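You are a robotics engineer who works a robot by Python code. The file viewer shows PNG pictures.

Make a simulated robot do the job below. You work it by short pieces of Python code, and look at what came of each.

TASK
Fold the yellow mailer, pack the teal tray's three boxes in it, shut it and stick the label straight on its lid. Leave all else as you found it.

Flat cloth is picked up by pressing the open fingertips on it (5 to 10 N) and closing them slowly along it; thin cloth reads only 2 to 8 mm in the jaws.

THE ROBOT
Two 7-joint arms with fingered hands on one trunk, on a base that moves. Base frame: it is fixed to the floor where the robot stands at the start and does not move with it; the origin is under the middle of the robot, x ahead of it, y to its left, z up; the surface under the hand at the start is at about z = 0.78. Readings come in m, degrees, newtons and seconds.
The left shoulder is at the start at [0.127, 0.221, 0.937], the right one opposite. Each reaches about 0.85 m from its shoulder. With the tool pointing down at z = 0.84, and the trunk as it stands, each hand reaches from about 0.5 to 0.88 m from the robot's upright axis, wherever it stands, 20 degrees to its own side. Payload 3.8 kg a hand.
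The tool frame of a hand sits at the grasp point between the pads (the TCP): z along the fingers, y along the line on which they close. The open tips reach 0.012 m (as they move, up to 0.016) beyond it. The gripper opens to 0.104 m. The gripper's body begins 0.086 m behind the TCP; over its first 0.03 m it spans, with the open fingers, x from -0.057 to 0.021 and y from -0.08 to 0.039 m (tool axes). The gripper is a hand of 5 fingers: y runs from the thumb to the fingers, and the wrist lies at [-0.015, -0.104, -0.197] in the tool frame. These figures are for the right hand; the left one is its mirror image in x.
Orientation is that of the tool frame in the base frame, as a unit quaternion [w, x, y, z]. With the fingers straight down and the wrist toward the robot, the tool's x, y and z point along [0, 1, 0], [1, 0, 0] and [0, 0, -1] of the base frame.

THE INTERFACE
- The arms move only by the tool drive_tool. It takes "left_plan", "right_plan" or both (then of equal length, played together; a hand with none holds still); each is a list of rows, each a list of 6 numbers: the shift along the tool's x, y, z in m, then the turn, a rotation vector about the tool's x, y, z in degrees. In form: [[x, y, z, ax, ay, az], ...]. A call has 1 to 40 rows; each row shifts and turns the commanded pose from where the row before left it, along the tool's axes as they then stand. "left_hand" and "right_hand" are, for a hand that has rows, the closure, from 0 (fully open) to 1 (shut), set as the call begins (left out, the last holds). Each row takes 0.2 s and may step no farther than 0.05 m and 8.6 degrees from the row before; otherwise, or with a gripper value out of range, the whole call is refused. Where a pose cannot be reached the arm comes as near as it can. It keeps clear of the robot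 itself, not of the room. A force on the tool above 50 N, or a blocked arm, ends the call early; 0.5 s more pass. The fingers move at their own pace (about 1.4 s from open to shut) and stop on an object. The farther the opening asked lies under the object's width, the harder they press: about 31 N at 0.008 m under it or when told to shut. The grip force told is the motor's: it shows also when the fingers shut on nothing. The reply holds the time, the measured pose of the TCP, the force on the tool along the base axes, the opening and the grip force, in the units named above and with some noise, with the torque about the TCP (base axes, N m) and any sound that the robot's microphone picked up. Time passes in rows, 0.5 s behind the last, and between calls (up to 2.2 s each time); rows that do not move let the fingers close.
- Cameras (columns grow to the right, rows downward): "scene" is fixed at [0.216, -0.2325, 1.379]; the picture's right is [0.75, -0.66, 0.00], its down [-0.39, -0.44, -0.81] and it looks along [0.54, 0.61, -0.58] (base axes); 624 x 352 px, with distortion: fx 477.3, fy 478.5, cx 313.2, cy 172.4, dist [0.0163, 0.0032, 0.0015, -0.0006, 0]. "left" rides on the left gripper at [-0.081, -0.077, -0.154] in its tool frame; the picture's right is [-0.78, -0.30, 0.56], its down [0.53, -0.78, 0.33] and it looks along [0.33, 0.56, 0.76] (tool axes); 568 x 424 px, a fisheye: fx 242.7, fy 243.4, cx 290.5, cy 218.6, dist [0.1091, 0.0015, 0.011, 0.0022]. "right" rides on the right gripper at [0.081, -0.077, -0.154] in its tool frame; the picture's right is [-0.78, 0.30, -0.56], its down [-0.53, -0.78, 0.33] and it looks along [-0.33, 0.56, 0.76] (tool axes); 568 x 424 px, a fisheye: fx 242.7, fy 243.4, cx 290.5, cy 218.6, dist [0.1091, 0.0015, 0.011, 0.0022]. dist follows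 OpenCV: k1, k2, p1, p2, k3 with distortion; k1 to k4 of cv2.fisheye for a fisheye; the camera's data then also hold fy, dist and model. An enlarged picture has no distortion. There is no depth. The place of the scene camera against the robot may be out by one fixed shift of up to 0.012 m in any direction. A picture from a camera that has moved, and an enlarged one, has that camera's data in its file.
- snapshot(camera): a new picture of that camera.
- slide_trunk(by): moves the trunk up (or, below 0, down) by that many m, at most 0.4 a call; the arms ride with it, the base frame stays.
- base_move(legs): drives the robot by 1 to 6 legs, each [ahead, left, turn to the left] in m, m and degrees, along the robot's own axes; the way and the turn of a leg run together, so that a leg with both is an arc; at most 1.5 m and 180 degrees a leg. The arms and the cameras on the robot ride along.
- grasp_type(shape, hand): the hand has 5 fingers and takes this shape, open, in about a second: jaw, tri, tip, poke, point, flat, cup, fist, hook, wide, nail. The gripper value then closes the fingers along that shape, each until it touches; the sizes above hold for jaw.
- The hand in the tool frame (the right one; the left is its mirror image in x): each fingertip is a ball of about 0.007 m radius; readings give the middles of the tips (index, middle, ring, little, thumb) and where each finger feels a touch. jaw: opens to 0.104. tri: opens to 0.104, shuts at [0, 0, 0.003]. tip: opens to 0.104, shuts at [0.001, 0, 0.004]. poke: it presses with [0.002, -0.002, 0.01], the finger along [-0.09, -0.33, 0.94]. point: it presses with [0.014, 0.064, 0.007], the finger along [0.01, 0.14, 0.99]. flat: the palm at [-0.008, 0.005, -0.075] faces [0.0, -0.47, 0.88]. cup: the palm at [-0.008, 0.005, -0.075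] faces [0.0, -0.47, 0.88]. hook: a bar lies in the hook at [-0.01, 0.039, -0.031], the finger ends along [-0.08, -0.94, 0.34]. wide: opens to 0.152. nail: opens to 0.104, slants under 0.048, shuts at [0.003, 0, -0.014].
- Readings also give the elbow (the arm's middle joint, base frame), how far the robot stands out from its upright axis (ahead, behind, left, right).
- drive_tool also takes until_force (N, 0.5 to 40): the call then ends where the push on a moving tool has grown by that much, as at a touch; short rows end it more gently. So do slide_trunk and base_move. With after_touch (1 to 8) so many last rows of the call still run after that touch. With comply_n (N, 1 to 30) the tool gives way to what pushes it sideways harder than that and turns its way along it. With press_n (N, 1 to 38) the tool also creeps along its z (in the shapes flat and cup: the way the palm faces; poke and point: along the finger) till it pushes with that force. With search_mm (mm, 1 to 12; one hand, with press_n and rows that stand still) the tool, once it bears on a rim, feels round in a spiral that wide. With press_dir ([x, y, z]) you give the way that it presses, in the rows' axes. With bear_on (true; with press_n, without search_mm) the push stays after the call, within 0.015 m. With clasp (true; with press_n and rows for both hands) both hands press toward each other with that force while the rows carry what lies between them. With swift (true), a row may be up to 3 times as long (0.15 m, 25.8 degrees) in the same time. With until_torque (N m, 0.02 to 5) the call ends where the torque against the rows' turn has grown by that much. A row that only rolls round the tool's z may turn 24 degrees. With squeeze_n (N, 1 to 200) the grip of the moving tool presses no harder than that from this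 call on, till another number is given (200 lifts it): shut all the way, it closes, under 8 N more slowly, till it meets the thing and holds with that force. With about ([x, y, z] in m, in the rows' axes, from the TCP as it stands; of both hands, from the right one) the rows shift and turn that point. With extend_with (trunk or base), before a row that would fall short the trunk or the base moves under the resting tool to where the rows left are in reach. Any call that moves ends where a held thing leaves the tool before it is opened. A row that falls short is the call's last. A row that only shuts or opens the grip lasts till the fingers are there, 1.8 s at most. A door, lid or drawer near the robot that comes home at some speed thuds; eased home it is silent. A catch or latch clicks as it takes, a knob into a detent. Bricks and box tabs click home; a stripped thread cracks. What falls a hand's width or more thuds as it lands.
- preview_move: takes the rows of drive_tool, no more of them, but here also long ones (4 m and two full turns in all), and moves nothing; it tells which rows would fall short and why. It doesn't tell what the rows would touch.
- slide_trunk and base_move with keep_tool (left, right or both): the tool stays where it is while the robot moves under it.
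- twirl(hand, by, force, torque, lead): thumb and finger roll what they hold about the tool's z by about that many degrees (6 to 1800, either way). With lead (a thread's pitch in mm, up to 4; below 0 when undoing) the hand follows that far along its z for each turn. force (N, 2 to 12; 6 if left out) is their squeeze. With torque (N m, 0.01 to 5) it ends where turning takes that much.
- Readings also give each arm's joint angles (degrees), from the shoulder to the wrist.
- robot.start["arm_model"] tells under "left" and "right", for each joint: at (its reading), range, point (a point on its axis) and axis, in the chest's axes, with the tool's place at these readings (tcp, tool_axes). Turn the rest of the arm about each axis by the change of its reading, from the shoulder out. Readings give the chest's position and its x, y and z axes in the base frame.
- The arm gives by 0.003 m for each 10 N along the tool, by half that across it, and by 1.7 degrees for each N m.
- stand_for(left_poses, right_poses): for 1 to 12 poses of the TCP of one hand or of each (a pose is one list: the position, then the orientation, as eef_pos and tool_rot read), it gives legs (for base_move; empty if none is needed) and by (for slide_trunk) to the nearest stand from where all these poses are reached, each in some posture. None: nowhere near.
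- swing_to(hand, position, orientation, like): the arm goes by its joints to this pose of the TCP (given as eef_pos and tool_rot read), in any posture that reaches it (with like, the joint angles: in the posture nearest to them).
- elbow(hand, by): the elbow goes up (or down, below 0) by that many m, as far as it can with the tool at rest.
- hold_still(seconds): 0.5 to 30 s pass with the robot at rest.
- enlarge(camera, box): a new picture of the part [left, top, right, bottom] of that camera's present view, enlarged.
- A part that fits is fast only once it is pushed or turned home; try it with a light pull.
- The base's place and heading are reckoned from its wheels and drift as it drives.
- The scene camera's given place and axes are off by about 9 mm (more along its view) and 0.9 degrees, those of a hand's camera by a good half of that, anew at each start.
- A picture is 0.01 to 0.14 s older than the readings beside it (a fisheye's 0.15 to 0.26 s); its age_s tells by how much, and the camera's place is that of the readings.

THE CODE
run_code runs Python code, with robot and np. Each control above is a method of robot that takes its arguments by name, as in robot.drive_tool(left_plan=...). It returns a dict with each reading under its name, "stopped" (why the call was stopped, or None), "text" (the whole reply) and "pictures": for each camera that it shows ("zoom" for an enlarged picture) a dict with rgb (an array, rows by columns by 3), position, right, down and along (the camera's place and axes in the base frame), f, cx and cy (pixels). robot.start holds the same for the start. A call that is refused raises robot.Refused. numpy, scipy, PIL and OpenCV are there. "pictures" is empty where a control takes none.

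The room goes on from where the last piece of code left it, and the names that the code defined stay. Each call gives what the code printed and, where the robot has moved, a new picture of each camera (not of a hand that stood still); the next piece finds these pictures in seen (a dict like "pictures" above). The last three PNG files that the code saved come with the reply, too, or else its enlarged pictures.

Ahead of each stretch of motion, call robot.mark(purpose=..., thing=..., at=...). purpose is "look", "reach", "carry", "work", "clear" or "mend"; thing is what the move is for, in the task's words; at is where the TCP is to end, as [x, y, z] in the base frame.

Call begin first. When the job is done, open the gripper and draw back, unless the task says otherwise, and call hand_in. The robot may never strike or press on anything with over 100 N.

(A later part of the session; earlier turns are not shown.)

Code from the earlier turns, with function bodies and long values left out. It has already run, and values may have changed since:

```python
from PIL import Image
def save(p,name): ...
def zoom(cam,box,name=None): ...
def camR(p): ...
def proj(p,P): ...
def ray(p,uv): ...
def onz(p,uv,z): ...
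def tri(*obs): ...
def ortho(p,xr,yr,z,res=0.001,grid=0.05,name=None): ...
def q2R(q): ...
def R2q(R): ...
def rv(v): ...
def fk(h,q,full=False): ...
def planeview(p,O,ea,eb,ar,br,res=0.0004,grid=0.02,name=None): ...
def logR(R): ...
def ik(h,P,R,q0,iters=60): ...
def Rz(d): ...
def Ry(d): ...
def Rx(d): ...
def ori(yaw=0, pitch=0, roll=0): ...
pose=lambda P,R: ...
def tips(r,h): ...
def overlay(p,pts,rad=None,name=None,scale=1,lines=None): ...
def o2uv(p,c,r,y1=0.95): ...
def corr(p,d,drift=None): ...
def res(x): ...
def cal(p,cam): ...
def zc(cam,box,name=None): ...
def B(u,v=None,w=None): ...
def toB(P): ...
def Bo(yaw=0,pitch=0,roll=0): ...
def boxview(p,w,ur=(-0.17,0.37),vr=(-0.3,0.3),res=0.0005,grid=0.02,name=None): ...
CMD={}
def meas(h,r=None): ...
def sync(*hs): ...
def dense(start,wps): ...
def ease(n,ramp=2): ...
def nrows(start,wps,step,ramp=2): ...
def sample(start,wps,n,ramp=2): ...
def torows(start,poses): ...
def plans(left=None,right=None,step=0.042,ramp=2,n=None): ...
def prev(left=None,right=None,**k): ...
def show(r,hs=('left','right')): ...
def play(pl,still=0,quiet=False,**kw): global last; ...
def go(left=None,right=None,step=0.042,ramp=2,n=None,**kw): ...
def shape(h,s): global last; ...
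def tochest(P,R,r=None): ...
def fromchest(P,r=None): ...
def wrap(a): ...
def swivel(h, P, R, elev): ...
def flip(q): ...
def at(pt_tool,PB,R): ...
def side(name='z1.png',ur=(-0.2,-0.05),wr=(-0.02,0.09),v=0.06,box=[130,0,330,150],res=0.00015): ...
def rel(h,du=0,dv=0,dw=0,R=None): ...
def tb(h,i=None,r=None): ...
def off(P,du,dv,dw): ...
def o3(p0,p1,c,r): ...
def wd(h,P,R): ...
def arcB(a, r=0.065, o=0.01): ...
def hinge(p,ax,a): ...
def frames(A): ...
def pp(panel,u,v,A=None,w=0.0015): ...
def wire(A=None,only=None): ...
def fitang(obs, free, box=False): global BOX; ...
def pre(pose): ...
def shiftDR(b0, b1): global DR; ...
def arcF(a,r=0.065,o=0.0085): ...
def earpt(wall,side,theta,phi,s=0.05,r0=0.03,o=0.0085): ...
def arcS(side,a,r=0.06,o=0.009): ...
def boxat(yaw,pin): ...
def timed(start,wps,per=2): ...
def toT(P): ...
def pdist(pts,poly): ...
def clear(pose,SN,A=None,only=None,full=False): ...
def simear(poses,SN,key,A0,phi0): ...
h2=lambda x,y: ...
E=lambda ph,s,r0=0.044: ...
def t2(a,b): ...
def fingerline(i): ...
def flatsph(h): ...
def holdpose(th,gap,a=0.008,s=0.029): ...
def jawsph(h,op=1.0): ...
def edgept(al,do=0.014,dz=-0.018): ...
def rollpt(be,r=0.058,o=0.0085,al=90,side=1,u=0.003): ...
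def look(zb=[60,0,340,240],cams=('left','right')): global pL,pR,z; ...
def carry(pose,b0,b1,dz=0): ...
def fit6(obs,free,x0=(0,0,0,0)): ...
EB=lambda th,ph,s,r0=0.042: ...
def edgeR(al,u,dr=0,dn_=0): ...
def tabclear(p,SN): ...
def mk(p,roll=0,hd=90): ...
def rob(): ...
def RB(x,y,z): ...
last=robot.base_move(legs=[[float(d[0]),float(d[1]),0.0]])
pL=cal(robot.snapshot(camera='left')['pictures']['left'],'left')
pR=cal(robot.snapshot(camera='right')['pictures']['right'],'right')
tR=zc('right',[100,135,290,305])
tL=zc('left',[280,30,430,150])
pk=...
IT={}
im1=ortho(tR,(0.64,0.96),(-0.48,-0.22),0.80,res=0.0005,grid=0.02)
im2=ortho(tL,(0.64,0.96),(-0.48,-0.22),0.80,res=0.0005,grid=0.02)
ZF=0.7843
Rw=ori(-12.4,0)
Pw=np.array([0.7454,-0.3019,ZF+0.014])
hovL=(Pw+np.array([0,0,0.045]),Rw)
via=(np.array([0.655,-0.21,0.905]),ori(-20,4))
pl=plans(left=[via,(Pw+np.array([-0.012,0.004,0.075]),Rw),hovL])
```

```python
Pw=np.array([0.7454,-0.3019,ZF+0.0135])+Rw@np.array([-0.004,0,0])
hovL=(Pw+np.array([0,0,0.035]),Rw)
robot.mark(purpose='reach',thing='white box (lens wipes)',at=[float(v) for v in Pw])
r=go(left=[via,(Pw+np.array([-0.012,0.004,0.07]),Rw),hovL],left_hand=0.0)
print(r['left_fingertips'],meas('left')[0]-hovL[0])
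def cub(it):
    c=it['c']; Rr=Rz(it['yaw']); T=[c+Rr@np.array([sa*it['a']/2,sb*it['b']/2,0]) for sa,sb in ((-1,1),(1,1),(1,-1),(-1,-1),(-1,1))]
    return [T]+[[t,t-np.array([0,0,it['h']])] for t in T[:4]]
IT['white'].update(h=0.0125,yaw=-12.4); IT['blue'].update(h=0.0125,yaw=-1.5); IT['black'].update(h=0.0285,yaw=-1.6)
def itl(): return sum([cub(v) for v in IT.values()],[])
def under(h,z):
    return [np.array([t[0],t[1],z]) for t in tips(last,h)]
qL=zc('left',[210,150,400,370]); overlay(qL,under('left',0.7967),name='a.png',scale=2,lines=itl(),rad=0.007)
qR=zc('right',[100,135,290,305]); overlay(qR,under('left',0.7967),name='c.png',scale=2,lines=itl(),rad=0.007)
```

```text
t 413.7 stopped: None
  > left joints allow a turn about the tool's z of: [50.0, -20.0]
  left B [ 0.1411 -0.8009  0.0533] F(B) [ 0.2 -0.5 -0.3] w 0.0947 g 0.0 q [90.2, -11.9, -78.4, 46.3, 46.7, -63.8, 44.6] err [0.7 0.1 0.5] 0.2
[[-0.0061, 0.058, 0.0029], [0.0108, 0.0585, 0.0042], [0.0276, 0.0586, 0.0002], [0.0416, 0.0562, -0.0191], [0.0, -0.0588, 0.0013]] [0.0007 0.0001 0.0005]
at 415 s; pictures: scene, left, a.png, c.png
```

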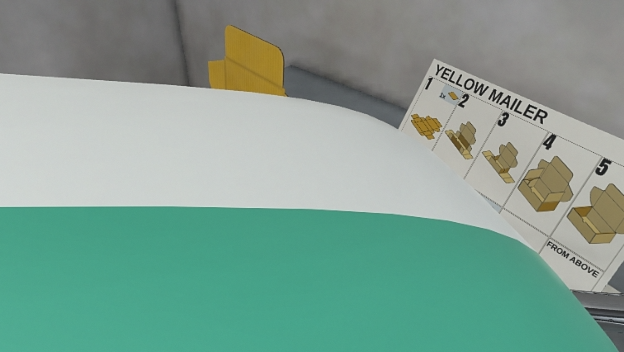

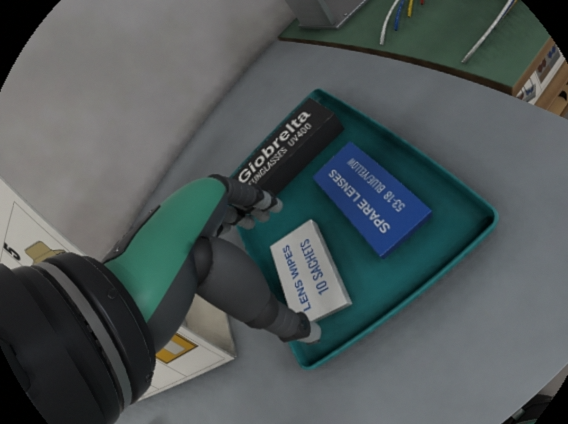

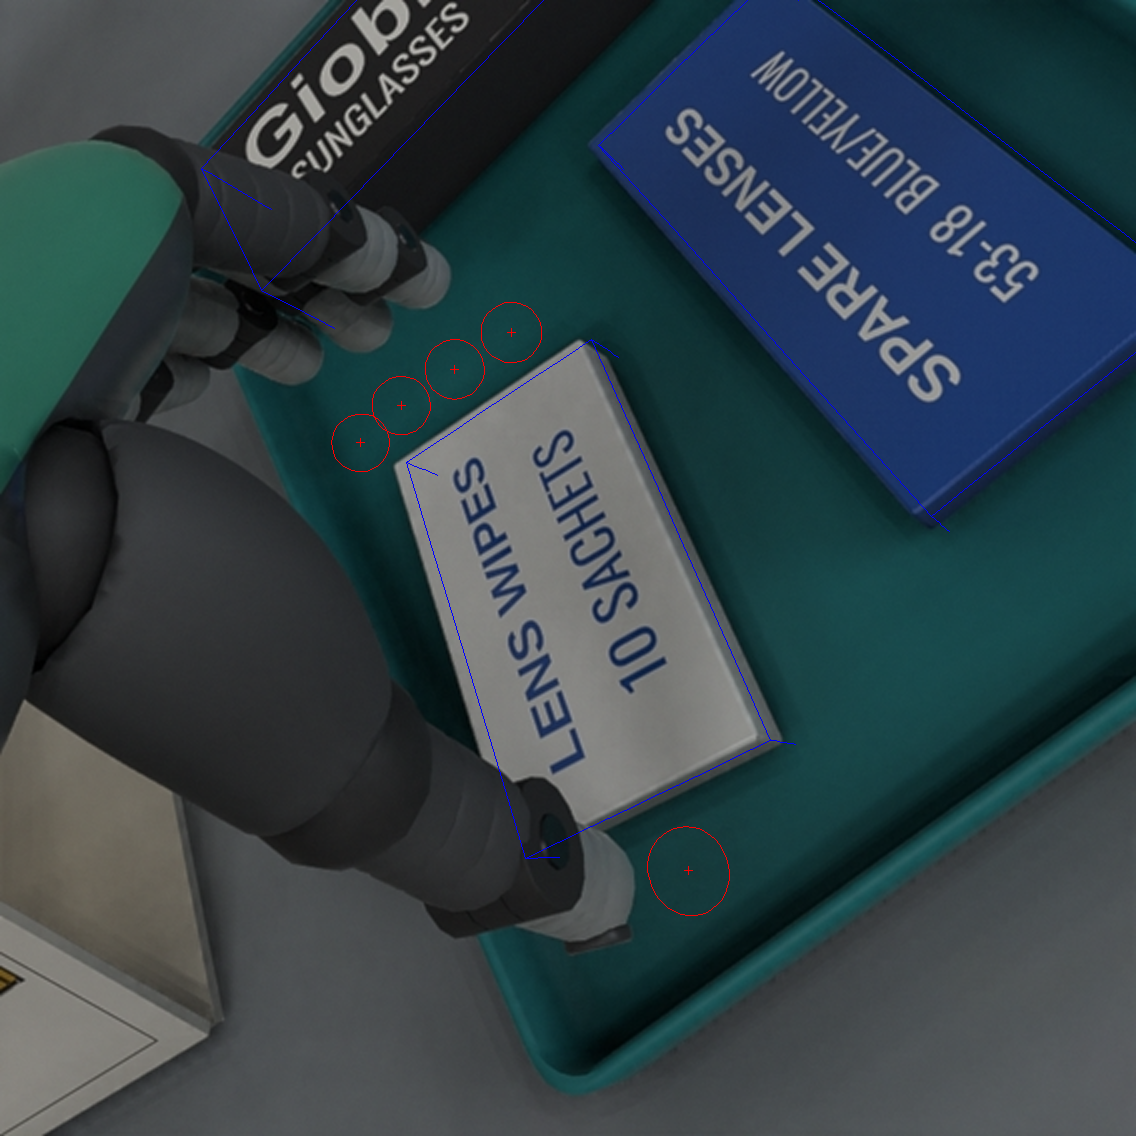

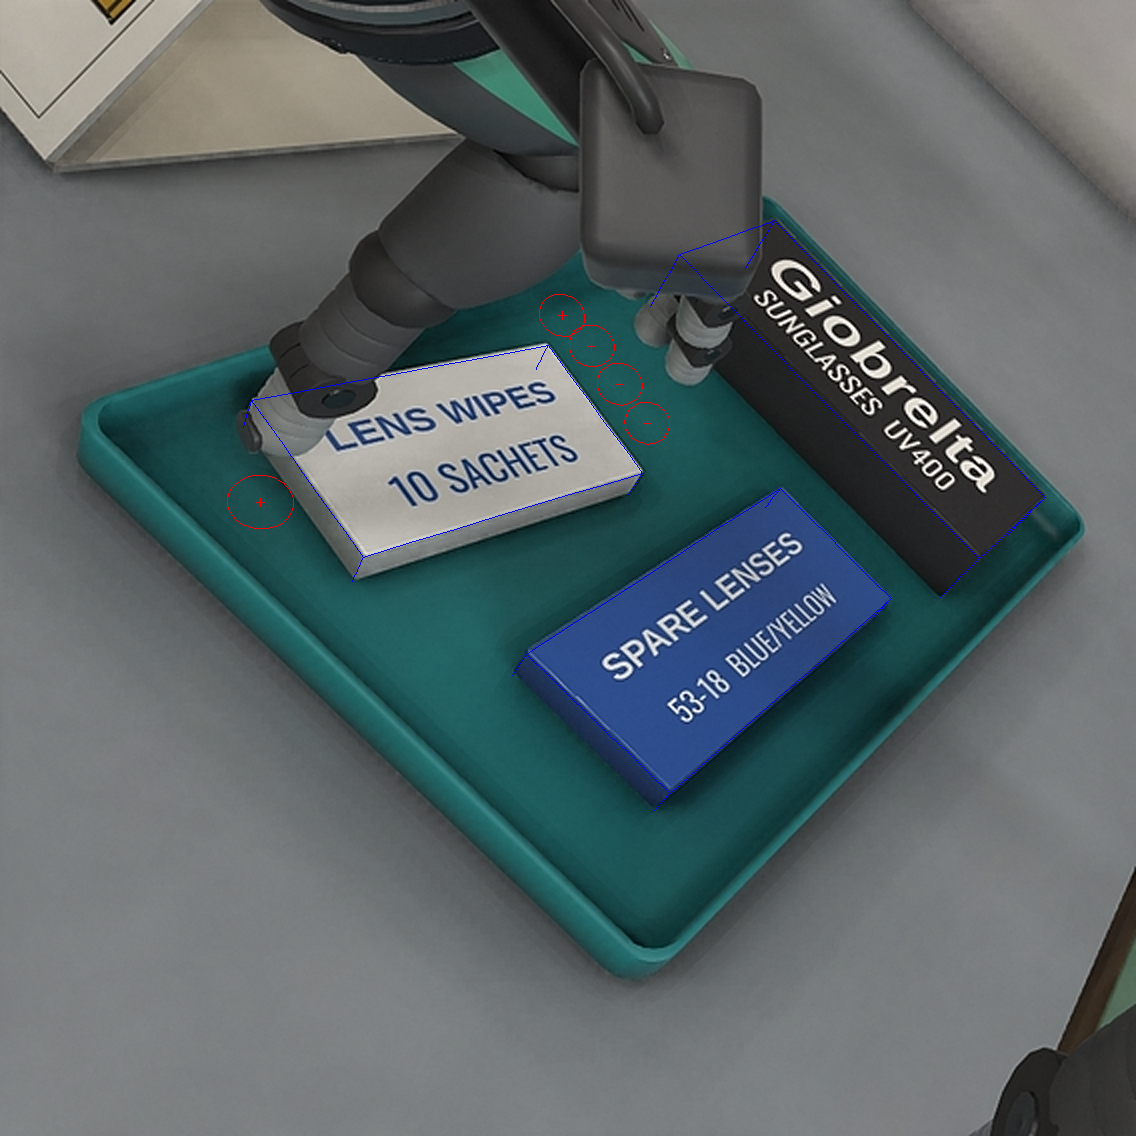

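```python
Rw=ori(-12.4,1.0); Pw=np.array([0.7454,-0.3019,ZF+0.0125])+ori(-12.4,0)@np.array([-0.003,0,0])
r=go(left=[(Pw,Rw)],step=0.016)
r=play({'left':[]},still=1,left_hand=1.0,squeeze_n=12)
print(r['left_fingertips'])
qL=zc('left',[210,150,400,370]); overlay(qL,[],name='a.png',scale=2,lines=itl())
qR=zc('right',[100,135,290,305]); overlay(qR,[],name='c.png',scale=2,lines=itl())
```

```text
t 418.7 stopped: None
  > left joints allow a turn about the tool's z of: [40.0, -20.0]
  left B [ 0.14   -0.8009  0.0176] F(B) [-0.   0.2  1.1] w 0.0947 g 0.1 q [88.4, -11.3, -84.0, 45.9, 47.1, -58.7, 47.9] err [-0.6 -0.9  0.8] 0.2
t 419.8 stopped: None
  > left_mean force: [-0.04, -0.19, -0.11]
  > left_touch: [-, [0.0107, 0.0429, 0.0046], [0.0282, 0.0427, 0.0003], -, [-0.0001, -0.0457, 0.0011]]
  > right_mean force: [0.06, 0.1, 0.26]
  > left joints allow a turn about the tool's z of: [40.0, -20.0]
  left B [ 0.14   -0.8009  0.0176] F(B) [-0.1  0.4 -0.3] w 0.0871 g 10.5 q [88.4, -11.3, -83.9, 45.9, 47.1, -58.8, 47.9] err [-0.6 -0.9  0.8] 0.2
[[-0.0061, 0.0517, 0.0045], [0.0115, 0.0496, 0.0039], [0.0283, 0.0488, -0.0004], [0.0423, 0.052, -0.017], [-0.0003, -0.0534, 0.0035]]
at 420 s; pictures: scene, left, a.png, c.png
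```

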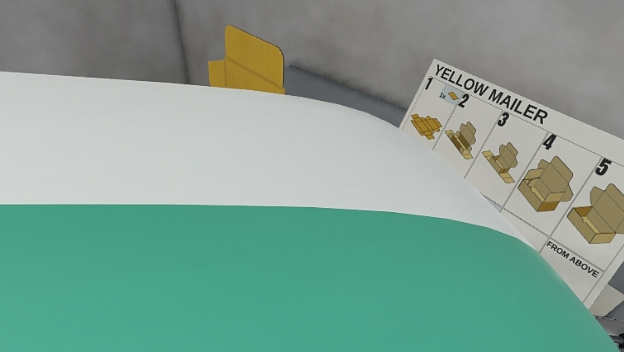

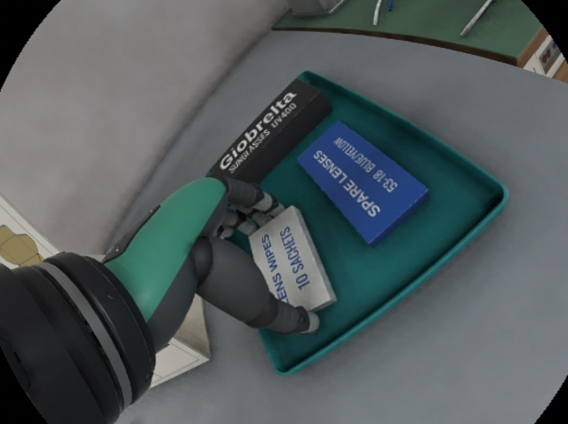

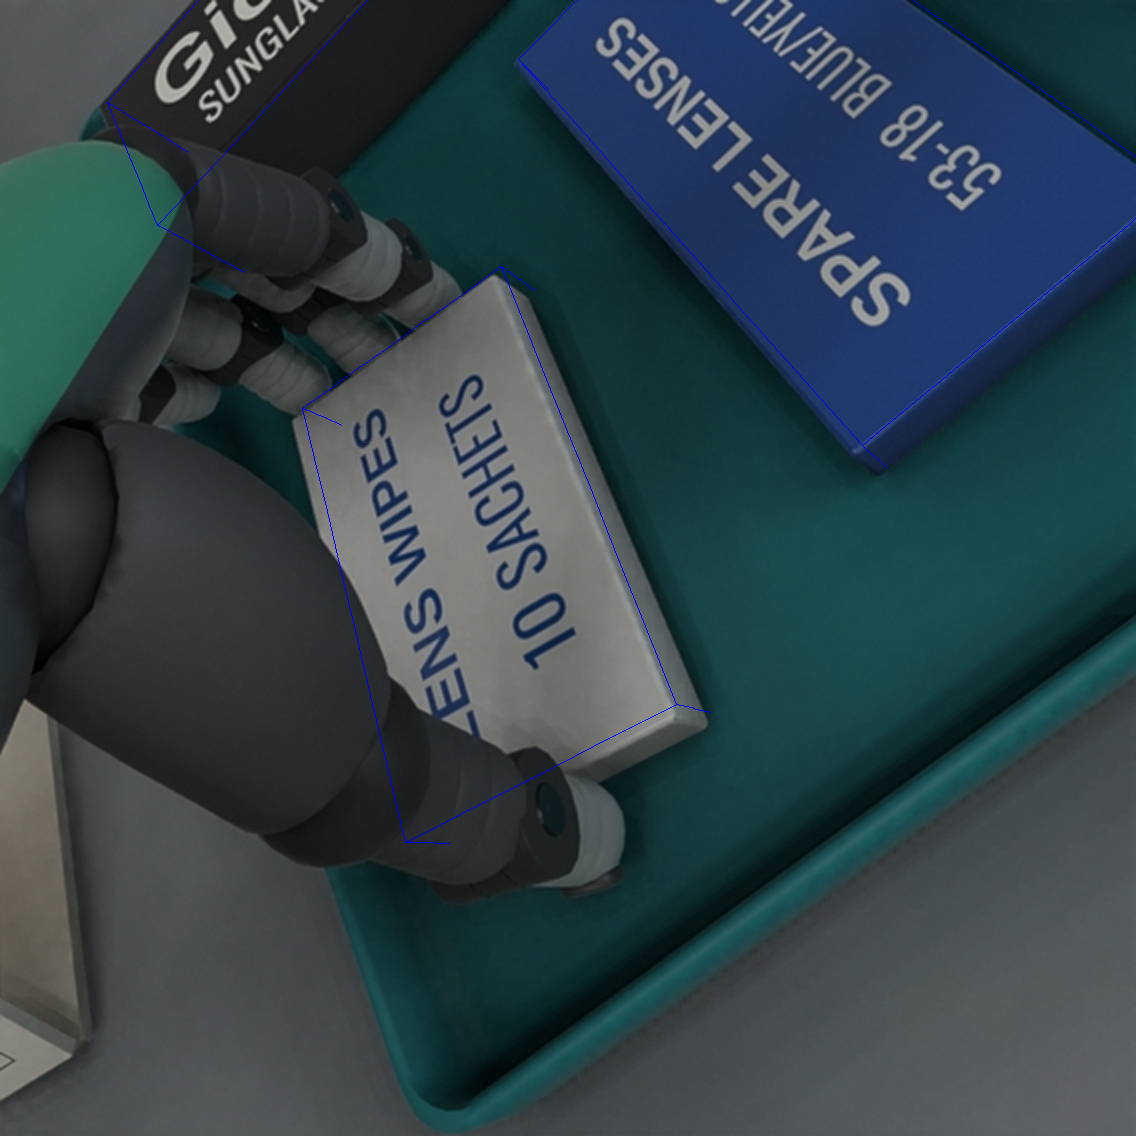

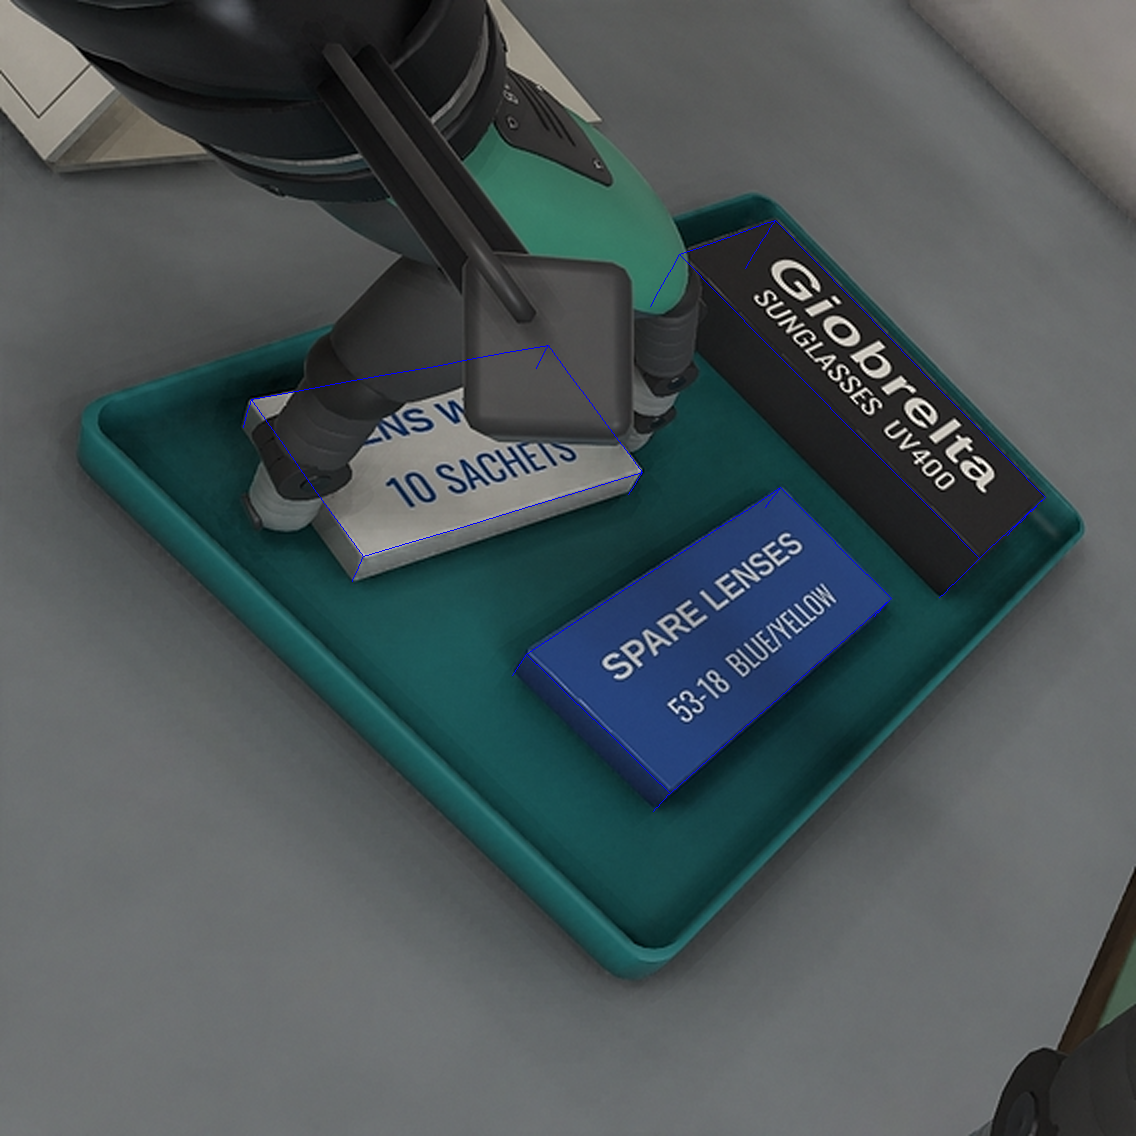

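```python
PwG=meas('left'); 
# white box in the left tool frame
GW=(PwG[1].T@(IT['white']['c']+np.array([-0.001,0.001,0])-PwG[0]), PwG[1].T@Rz(IT['white']['yaw']))
hd=rob()[1]
carL=(RB(0.53,0.15,0.93),ori(hd-65,1))
Rb=ori(88.5,0,-6); Pb=np.array([0.7605,-0.3915,ZF+0.0155])
hovR=(Pb+np.array([0,0,0.035]),Rb)
pl=plans(left=[(Pw+np.array([-0.002,0,0.04]),Rw),(np.array([0.69,-0.26,0.895]),ori(-18,1)),(np.array([0.63,-0.14,0.925]),ori(-38,1)),carL],
         right=[(np.array([0.70,-0.455,0.95]),ori(52,8,-3)),(Pb+np.array([-0.008,-0.008,0.075]),ori(84,0,-6)),hovR])
for l,r_ in zip(pl['left'],pl['right']): print(np.round(l[0],3),np.round(r_[0],3),wd('left',*l),wd('right',*r_),np.round(np.linalg.norm(l[0]+l[1]@np.array([-0.081,-0.077,-0.154])-r_[0]-r_[1]@np.array([0,0.04,-0.08])),3))
print(robot.preview_move(left_plan=torows(CMD['left'],pl['left']+[carL]),right_plan=torows(CMD['right'],pl['right']+[(Pb,Rb)]))['text'])
```

```text
[ 0.745 -0.305  0.809] [ 0.647 -0.477  0.985] 0.592 0.363 0.152
[ 0.743 -0.305  0.835] [ 0.654 -0.476  0.982] 0.588 0.378 0.132
[ 0.727 -0.294  0.866] [ 0.665 -0.472  0.977] 0.565 0.401 0.129
[ 0.702 -0.273  0.887] [ 0.676 -0.468  0.97 ] 0.533 0.424 0.154
[ 0.68  -0.246  0.902] [ 0.687 -0.462  0.961] 0.501 0.447 0.195
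[ 0.661 -0.215  0.912] [ 0.698 -0.456  0.952] 0.472 0.47 0.241
[ 0.645 -0.181  0.92 ] [ 0.709 -0.448  0.942] 0.448 0.49 0.285
[ 0.632 -0.146  0.925] [ 0.721 -0.436  0.929] 0.431 0.51 0.326
[ 0.622 -0.11   0.927] [ 0.733 -0.423  0.914] 0.421 0.529 0.365
[ 0.613 -0.073  0.929] [ 0.744 -0.41   0.896] 0.417 0.549 0.404
[ 0.606 -0.035  0.93 ] [ 0.753 -0.399  0.873] 0.421 0.568 0.445
[ 0.603 -0.01   0.93 ] [ 0.758 -0.394  0.848] 0.427 0.578 0.476
[0.602 0.003 0.93 ] [ 0.761 -0.392  0.835] 0.431 0.583 0.493
every row is in reach
left fingertips at the last pose, as now bent (base frame): [[0.623, -0.045, 0.927], [0.636, -0.035, 0.927], [0.651, -0.025, 0.931], [0.664, -0.021, 0.947], [0.575, 0.049, 0.927]]
right fingertips at the last pose, as now bent (base frame): [[0.756, -0.334, 0.796], [0.773, -0.333, 0.796], [0.789, -0.332, 0.801], [0.802, -0.337, 0.823], [0.759, -0.451, 0.798]]
at 420 s; pictures: scene
```

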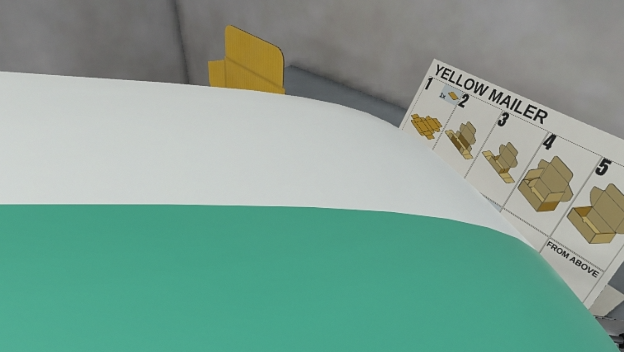

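```python
robot.mark(purpose='reach',thing='blue box (spare lenses), while the left hand lifts the white box',at=[float(v) for v in Pb])
r=play(pl,right_hand=0.30)
print(r['right_fingertips'],tips(r,'right'),meas('right')[0]-hovR[0])
qR=zc('right',[170,150,360,370]); overlay(qR,under('right',0.7967),name='c.png',scale=2,lines=itl(),rad=0.007)
qL=zc('left',[230,0,480,370]); overlay(qL,[],name='a.png',scale=2)
```

```text
t 422.9 stopped: None
  > left_touch: [[-0.0054, 0.0457, 0.0012], [0.0115, 0.0449, 0.0046], [0.0265, 0.0448, -0.0001], -, [0.0002, -0.0443, 0.0025]]
  > left joints allow a turn about the tool's z of: [150.0, -190.0]
  > right joints allow a turn about the tool's z of: [210.0, -20.0]
  left B [-0.0137 -0.4979  0.1493] F(B) [-0.3  0.6 -0.1] w 0.0856 g 12.4 q [88.2, 58.2, -66.3, 104.8, 98.9, -67.4, -21.5] err [-3.2 -1.2 -0.7] 0.2
  right B [ 0.1592 -0.8856  0.0538] F(B) [ 0.4  0.  -0.2] w 0.0752 g 0.0 q [81.3, 37.8, -55.6, 52.6, 98.2, -81.2, -78.0] err [ 0.4  0.6 -1. ] 0.4
[[0.0065, 0.0428, 0.0033], [-0.0108, 0.0445, 0.0041], [-0.0273, 0.0447, 0.0003], [-0.0428, 0.0464, -0.0142], [0.0005, -0.045, 0.0033]] [[ 0.7558 -0.348   0.8296]
 [ 0.7731 -0.3467  0.8305]
 [ 0.7892 -0.3469  0.836 ]
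 [ 0.8031 -0.3454  0.8521]
 [ 0.7596 -0.4359  0.8308]] [ 0.0004  0.0006 -0.001 ]
at 423 s; pictures: scene, right, left, c.png, a.png
```

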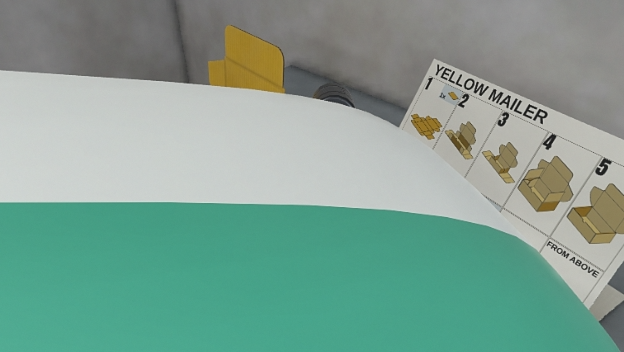

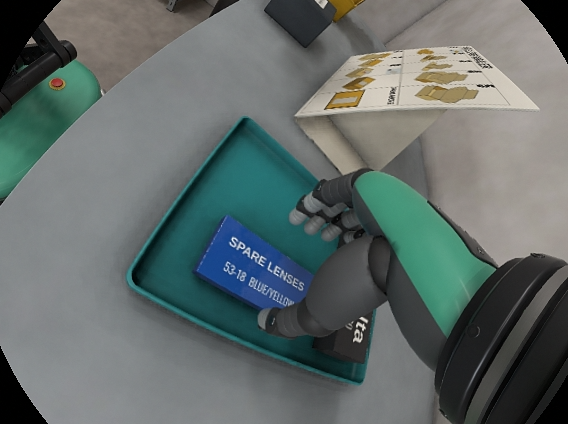

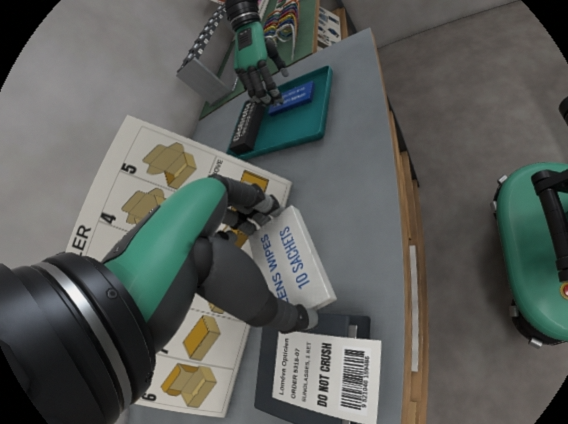

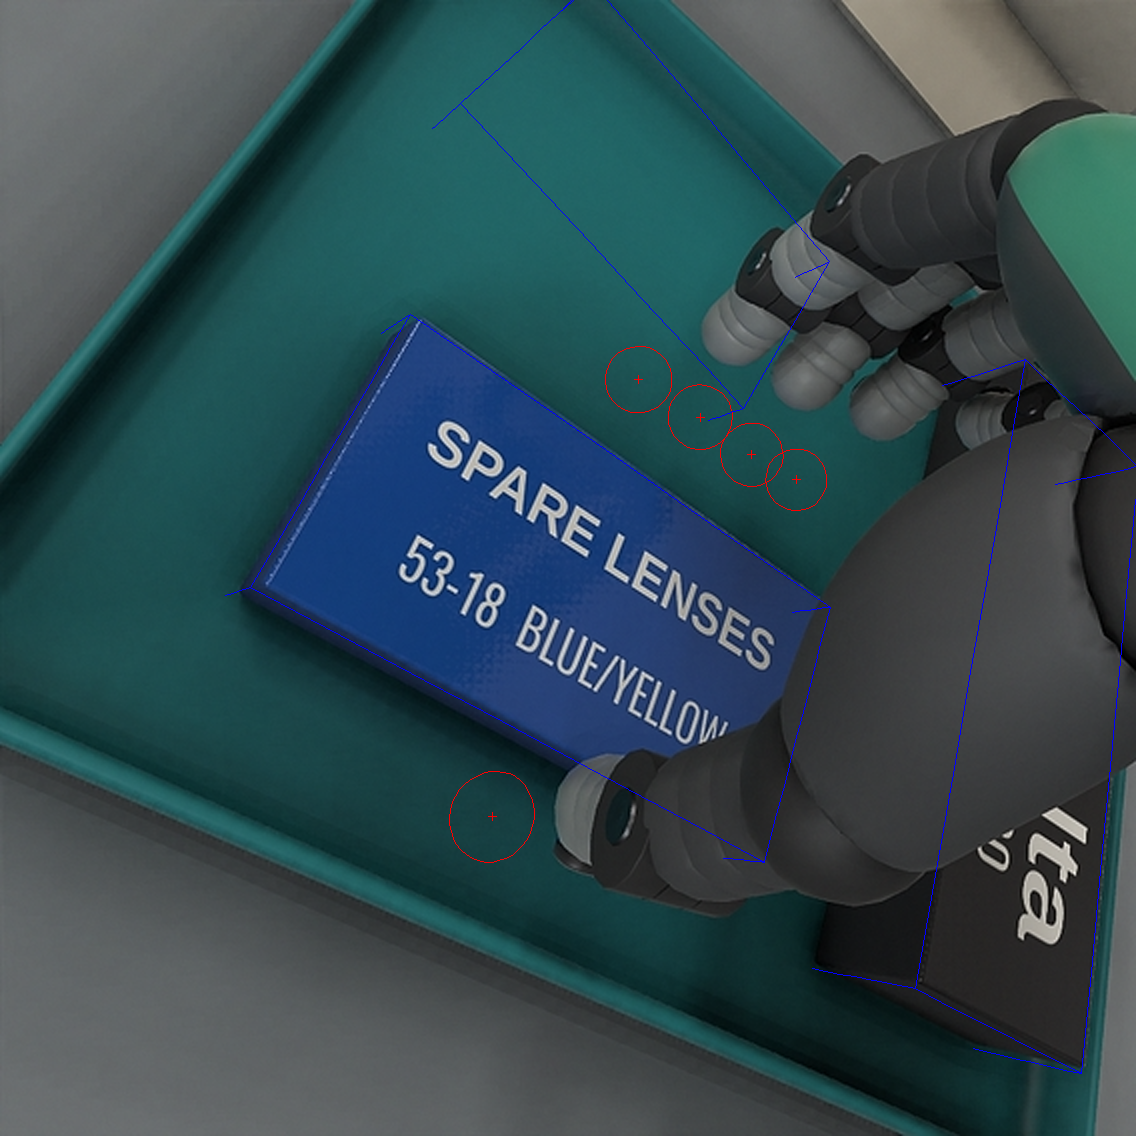

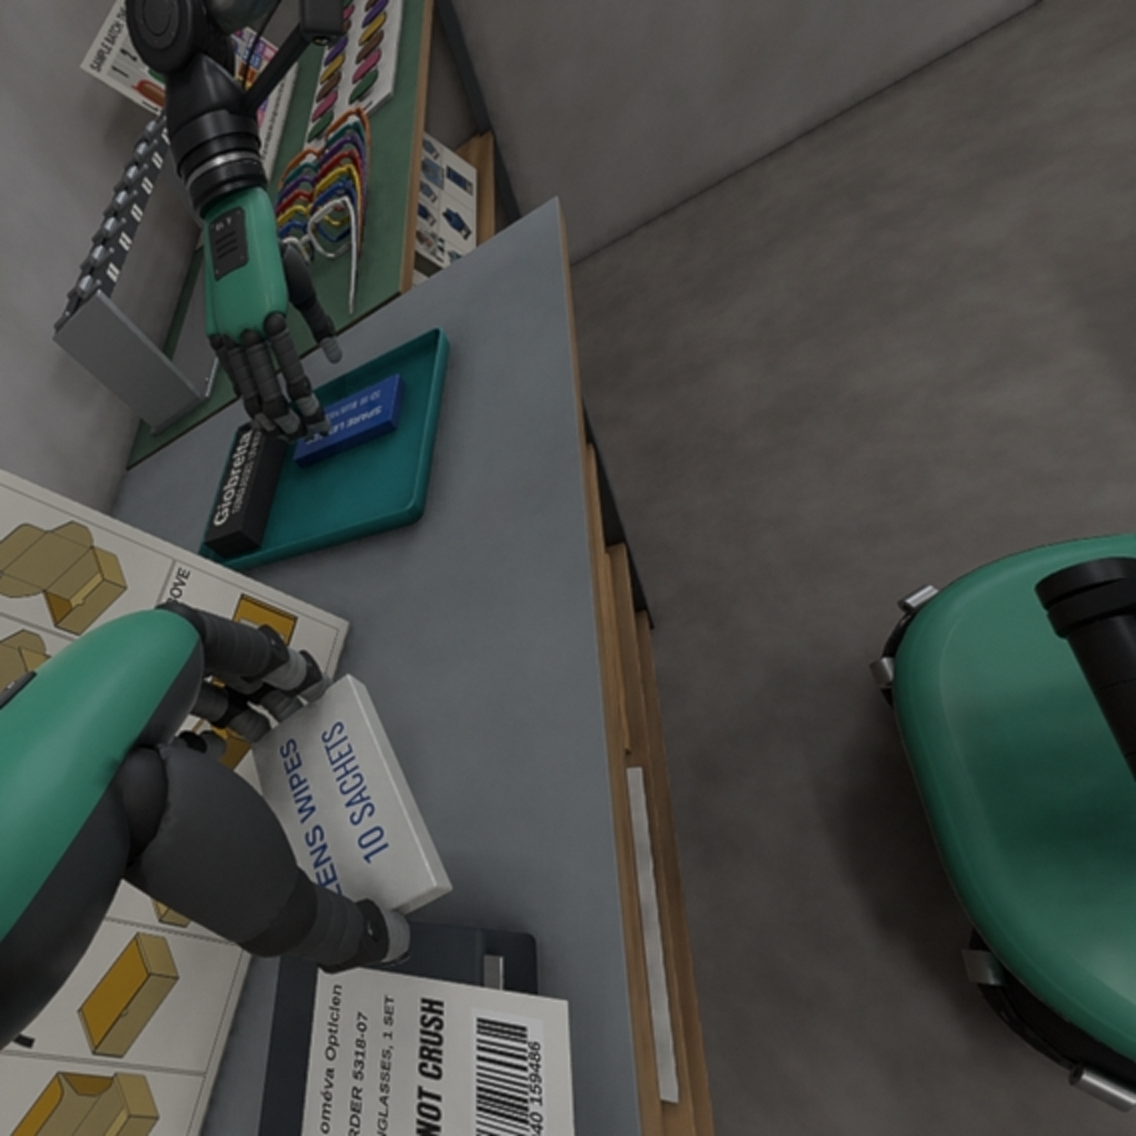

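```python
PIClabel_L=zc('left',[260,300,400,424])
Pb=np.array([0.7615,-0.3925,ZF+0.014])
r=go(right=[(Pb,Rb)],step=0.016)
r=play({'right':[]},still=1,right_hand=1.0,squeeze_n=12)
print(r['right_fingertips'])
qR=zc('right',[170,150,360,370]); overlay(qR,[],name='c.png',scale=2,lines=itl())
overlay(PIClabel_L,[],name='a.png',scale=2)
```

```text
t 424.1 stopped: None
  > left_touch: [[-0.0063, 0.0464, 0.0025], [0.011, 0.0446, 0.0037], [0.0273, 0.0447, -0.0003], -, [-0.0008, -0.0437, 0.0018]]
  > right joints allow a turn about the tool's z of: [210.0, -20.0]
  right B [ 0.1594 -0.8887  0.0178] F(B) [0.7 0.2 0.4] w 0.0752 g 0.1 q [79.5, 36.7, -57.8, 49.2, 99.6, -78.0, -81.8] err [-0.5 -1.5 -0.5] 0.4
t 425.6 stopped: None
  > left_mean force: [-0.05, 0.09, -0.29]
  > left_touch: [[-0.0066, 0.0454, 0.0016], [0.0117, 0.0451, 0.0033], [0.0272, 0.0451, 0.0008], -, [0.0005, -0.0436, 0.0022]]
  > right_mean force: [-0.03, -0.05, 0.0]
  > right_touch: [[0.0074, 0.0254, 0.0053], -, -, -, [0.0001, -0.0322, 0.003]]
  > right joints allow a turn about the tool's z of: [210.0, -20.0]
  right B [ 0.1593 -0.8886  0.0181] F(B) [-0.1 -0.3 -0.7] w 0.0535 g 8.8 q [79.5, 36.8, -57.8, 49.3, 99.6, -78.0, -81.8] err [-0.6 -1.4 -0.2] 0.4
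[[0.0057, 0.029, 0.0044], [-0.011, 0.034, 0.004], [-0.0269, 0.0311, 0.0001], [-0.0419, 0.0244, -0.012], [0.0003, -0.0386, 0.0032]]
at 426 s; pictures: scene, right, c.png, a.png
```

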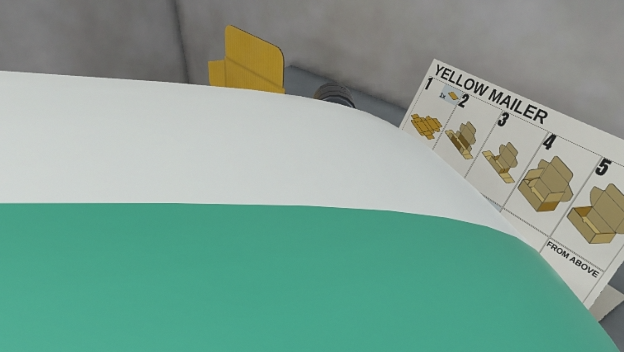

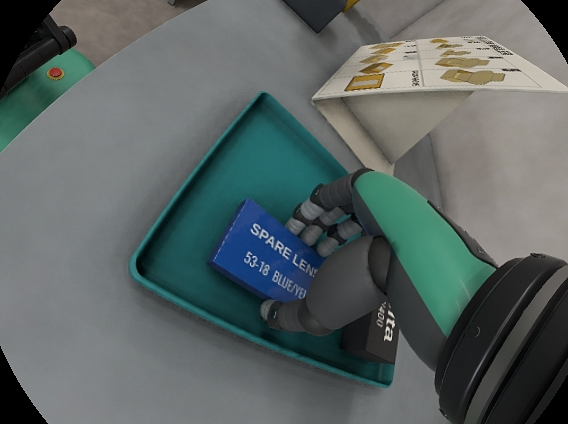

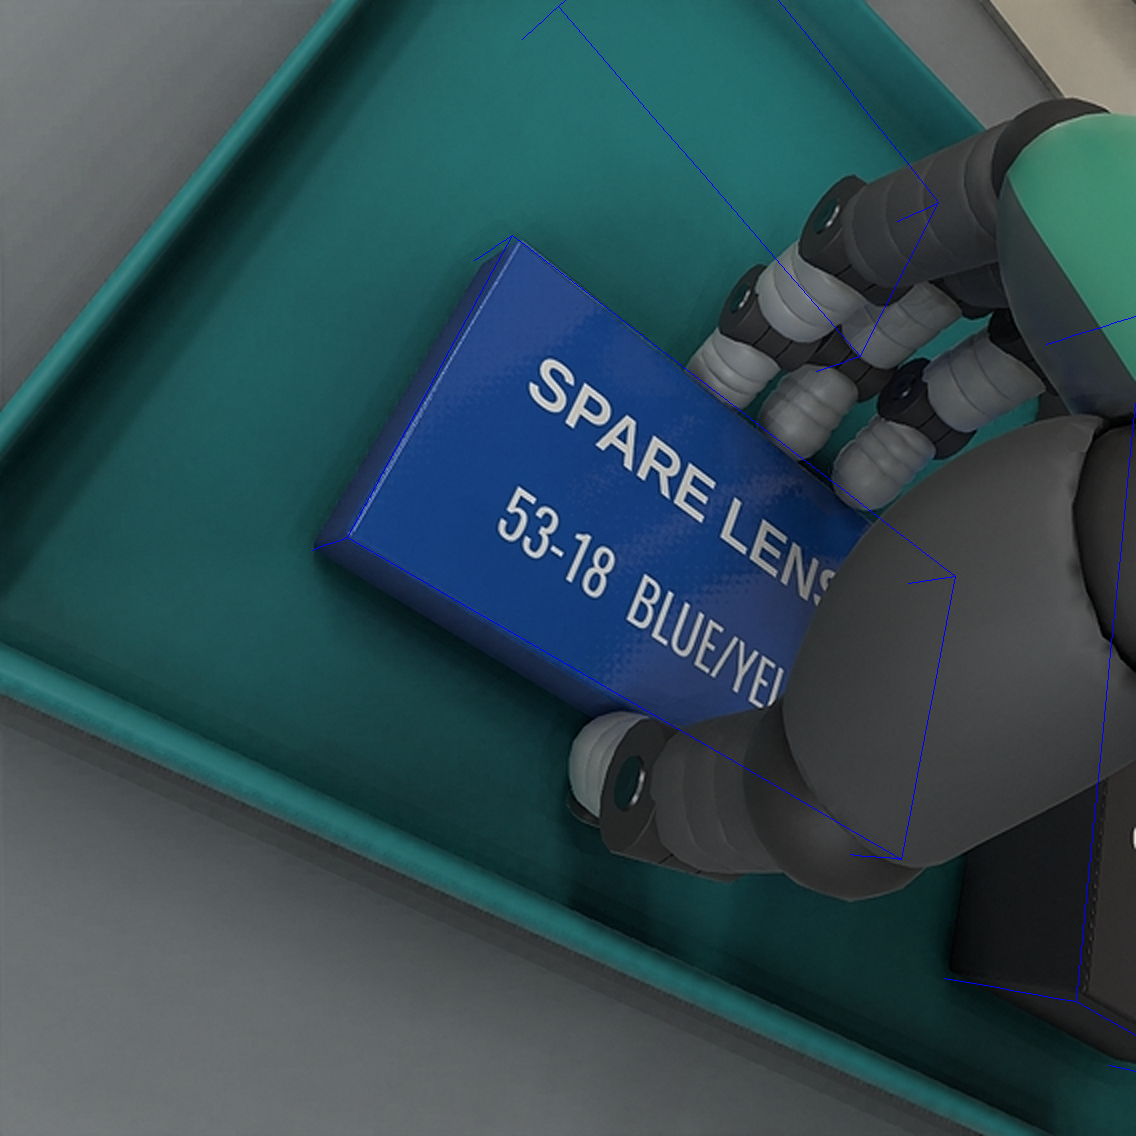

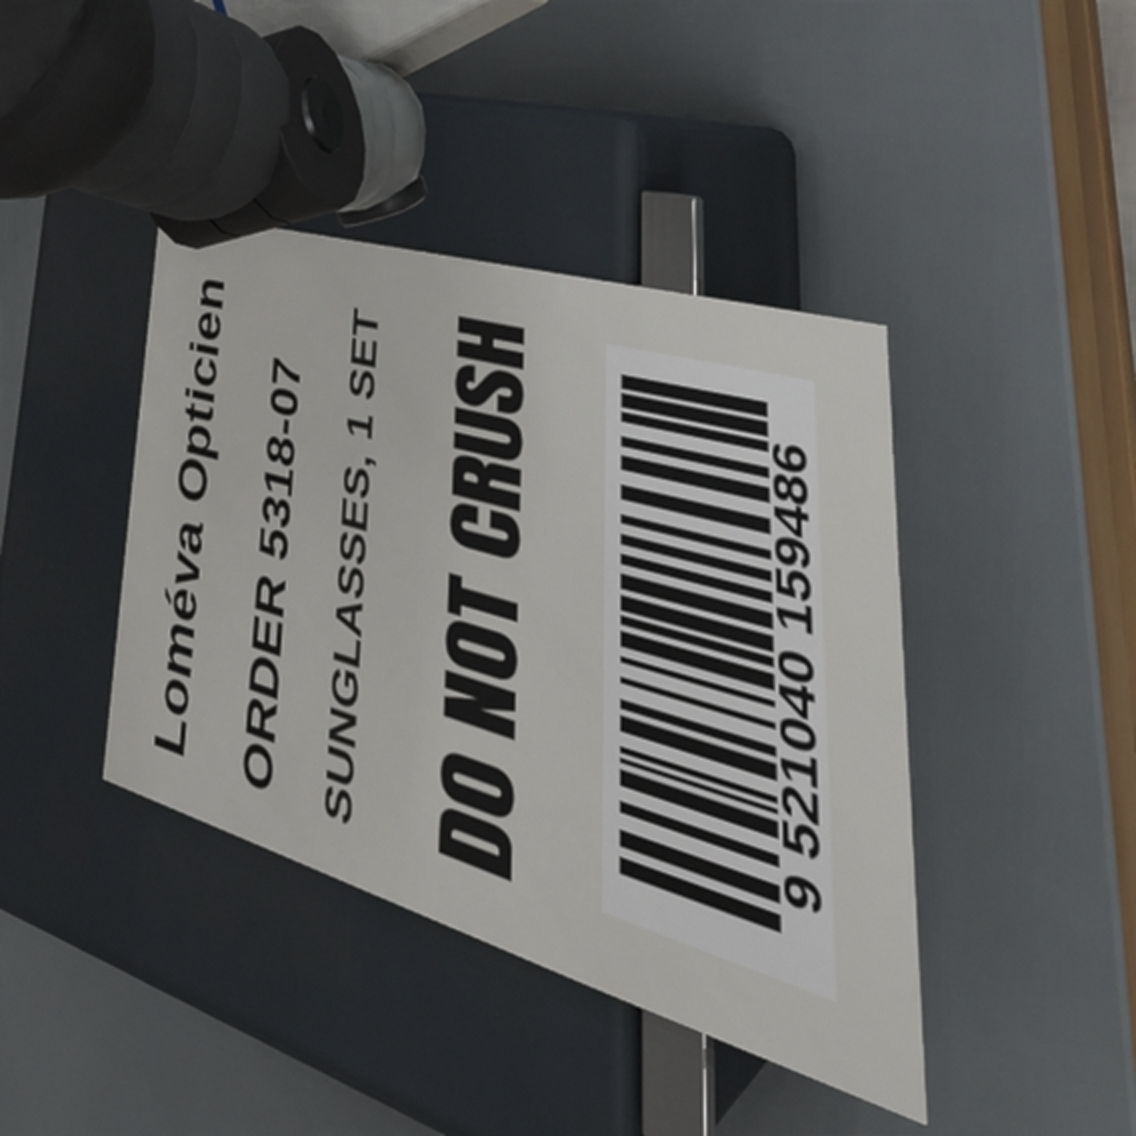

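```python
PbG=meas('right')
GB=(PbG[1].T@(IT['blue']['c']+np.array([0.0005,0.0,0])-PbG[0]), PbG[1].T@Rz(IT['blue']['yaw']))
carR=(RB(0.54,-0.19,0.93),ori(86,0,-6))
robot.mark(purpose='carry',thing='white and blue boxes',at=[float(v) for v in carR[0]])
pl=plans(right=[(Pb+np.array([-0.002,0,0.035]),Rb),(np.array([0.72,-0.378,0.895]),Rb),carR],ramp=3)
pv=robot.preview_move(right_plan=torows(CMD['right'],pl['right']))['text']; print(pv)
if pv.startswith('every'):
    r=play(pl)
    print(r['right_fingertips'])
    def held(h,G,it):
        P,R=meas(h); c=P+R@G[0]; Rr=R@G[1]
        T=[c+Rr@np.array([sa*it['a']/2,sb*it['b']/2,0]) for sa,sb in ((-1,1),(1,1),(1,-1),(-1,-1),(-1,1))]
        return [T]+[[t,t-Rr[:,2]*it['h']] for t in T[:4]]
    qR=zc('right',[170,150,360,370]); overlay(qR,[],name='c.png',scale=2,lines=held('right',GB,IT['blue']))
    qL=zc('left',[210,150,400,370]); overlay(qL,[],name='a.png',scale=2,lines=held('left',GW,IT['white']))
```

```text
every row is in reach
right fingertips at the last pose, as now bent (base frame): [[0.639, -0.306, 0.924], [0.656, -0.303, 0.926], [0.671, -0.306, 0.932], [0.685, -0.314, 0.946], [0.64, -0.374, 0.926]]
t 427.7 stopped: None
  > left_touch: [[-0.0058, 0.0467, 0.0026], [0.0114, 0.0446, 0.0052], [0.0267, 0.0457, -0.0001], -, [0.0002, -0.044, 0.0027]]
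  > right_touch: [[0.0057, 0.0263, 0.0043], [-0.0105, 0.0249, 0.0041], [-0.0275, 0.0245, 0.0032], -, [0.0, -0.0301, 0.0029]]
  > right joints allow a turn about the tool's z of: [200.0, -130.0]
  right B [ 0.0383 -0.8333  0.1494] F(B) [ 0.6 -0.3  0.4] w 0.0476 g 11.6 q [79.7, 56.4, -53.6, 97.5, 101.7, -78.1, -46.5] err [-0.9 -0.2 -0.6] 0.3
[[0.006, 0.03, 0.0043], [-0.0112, 0.03, 0.0041], [-0.0276, 0.0294, -0.0003], [-0.0423, 0.0269, -0.0115], [0.0012, -0.035, 0.0029]]
at 428 s; pictures: scene, right, c.png, a.png
```

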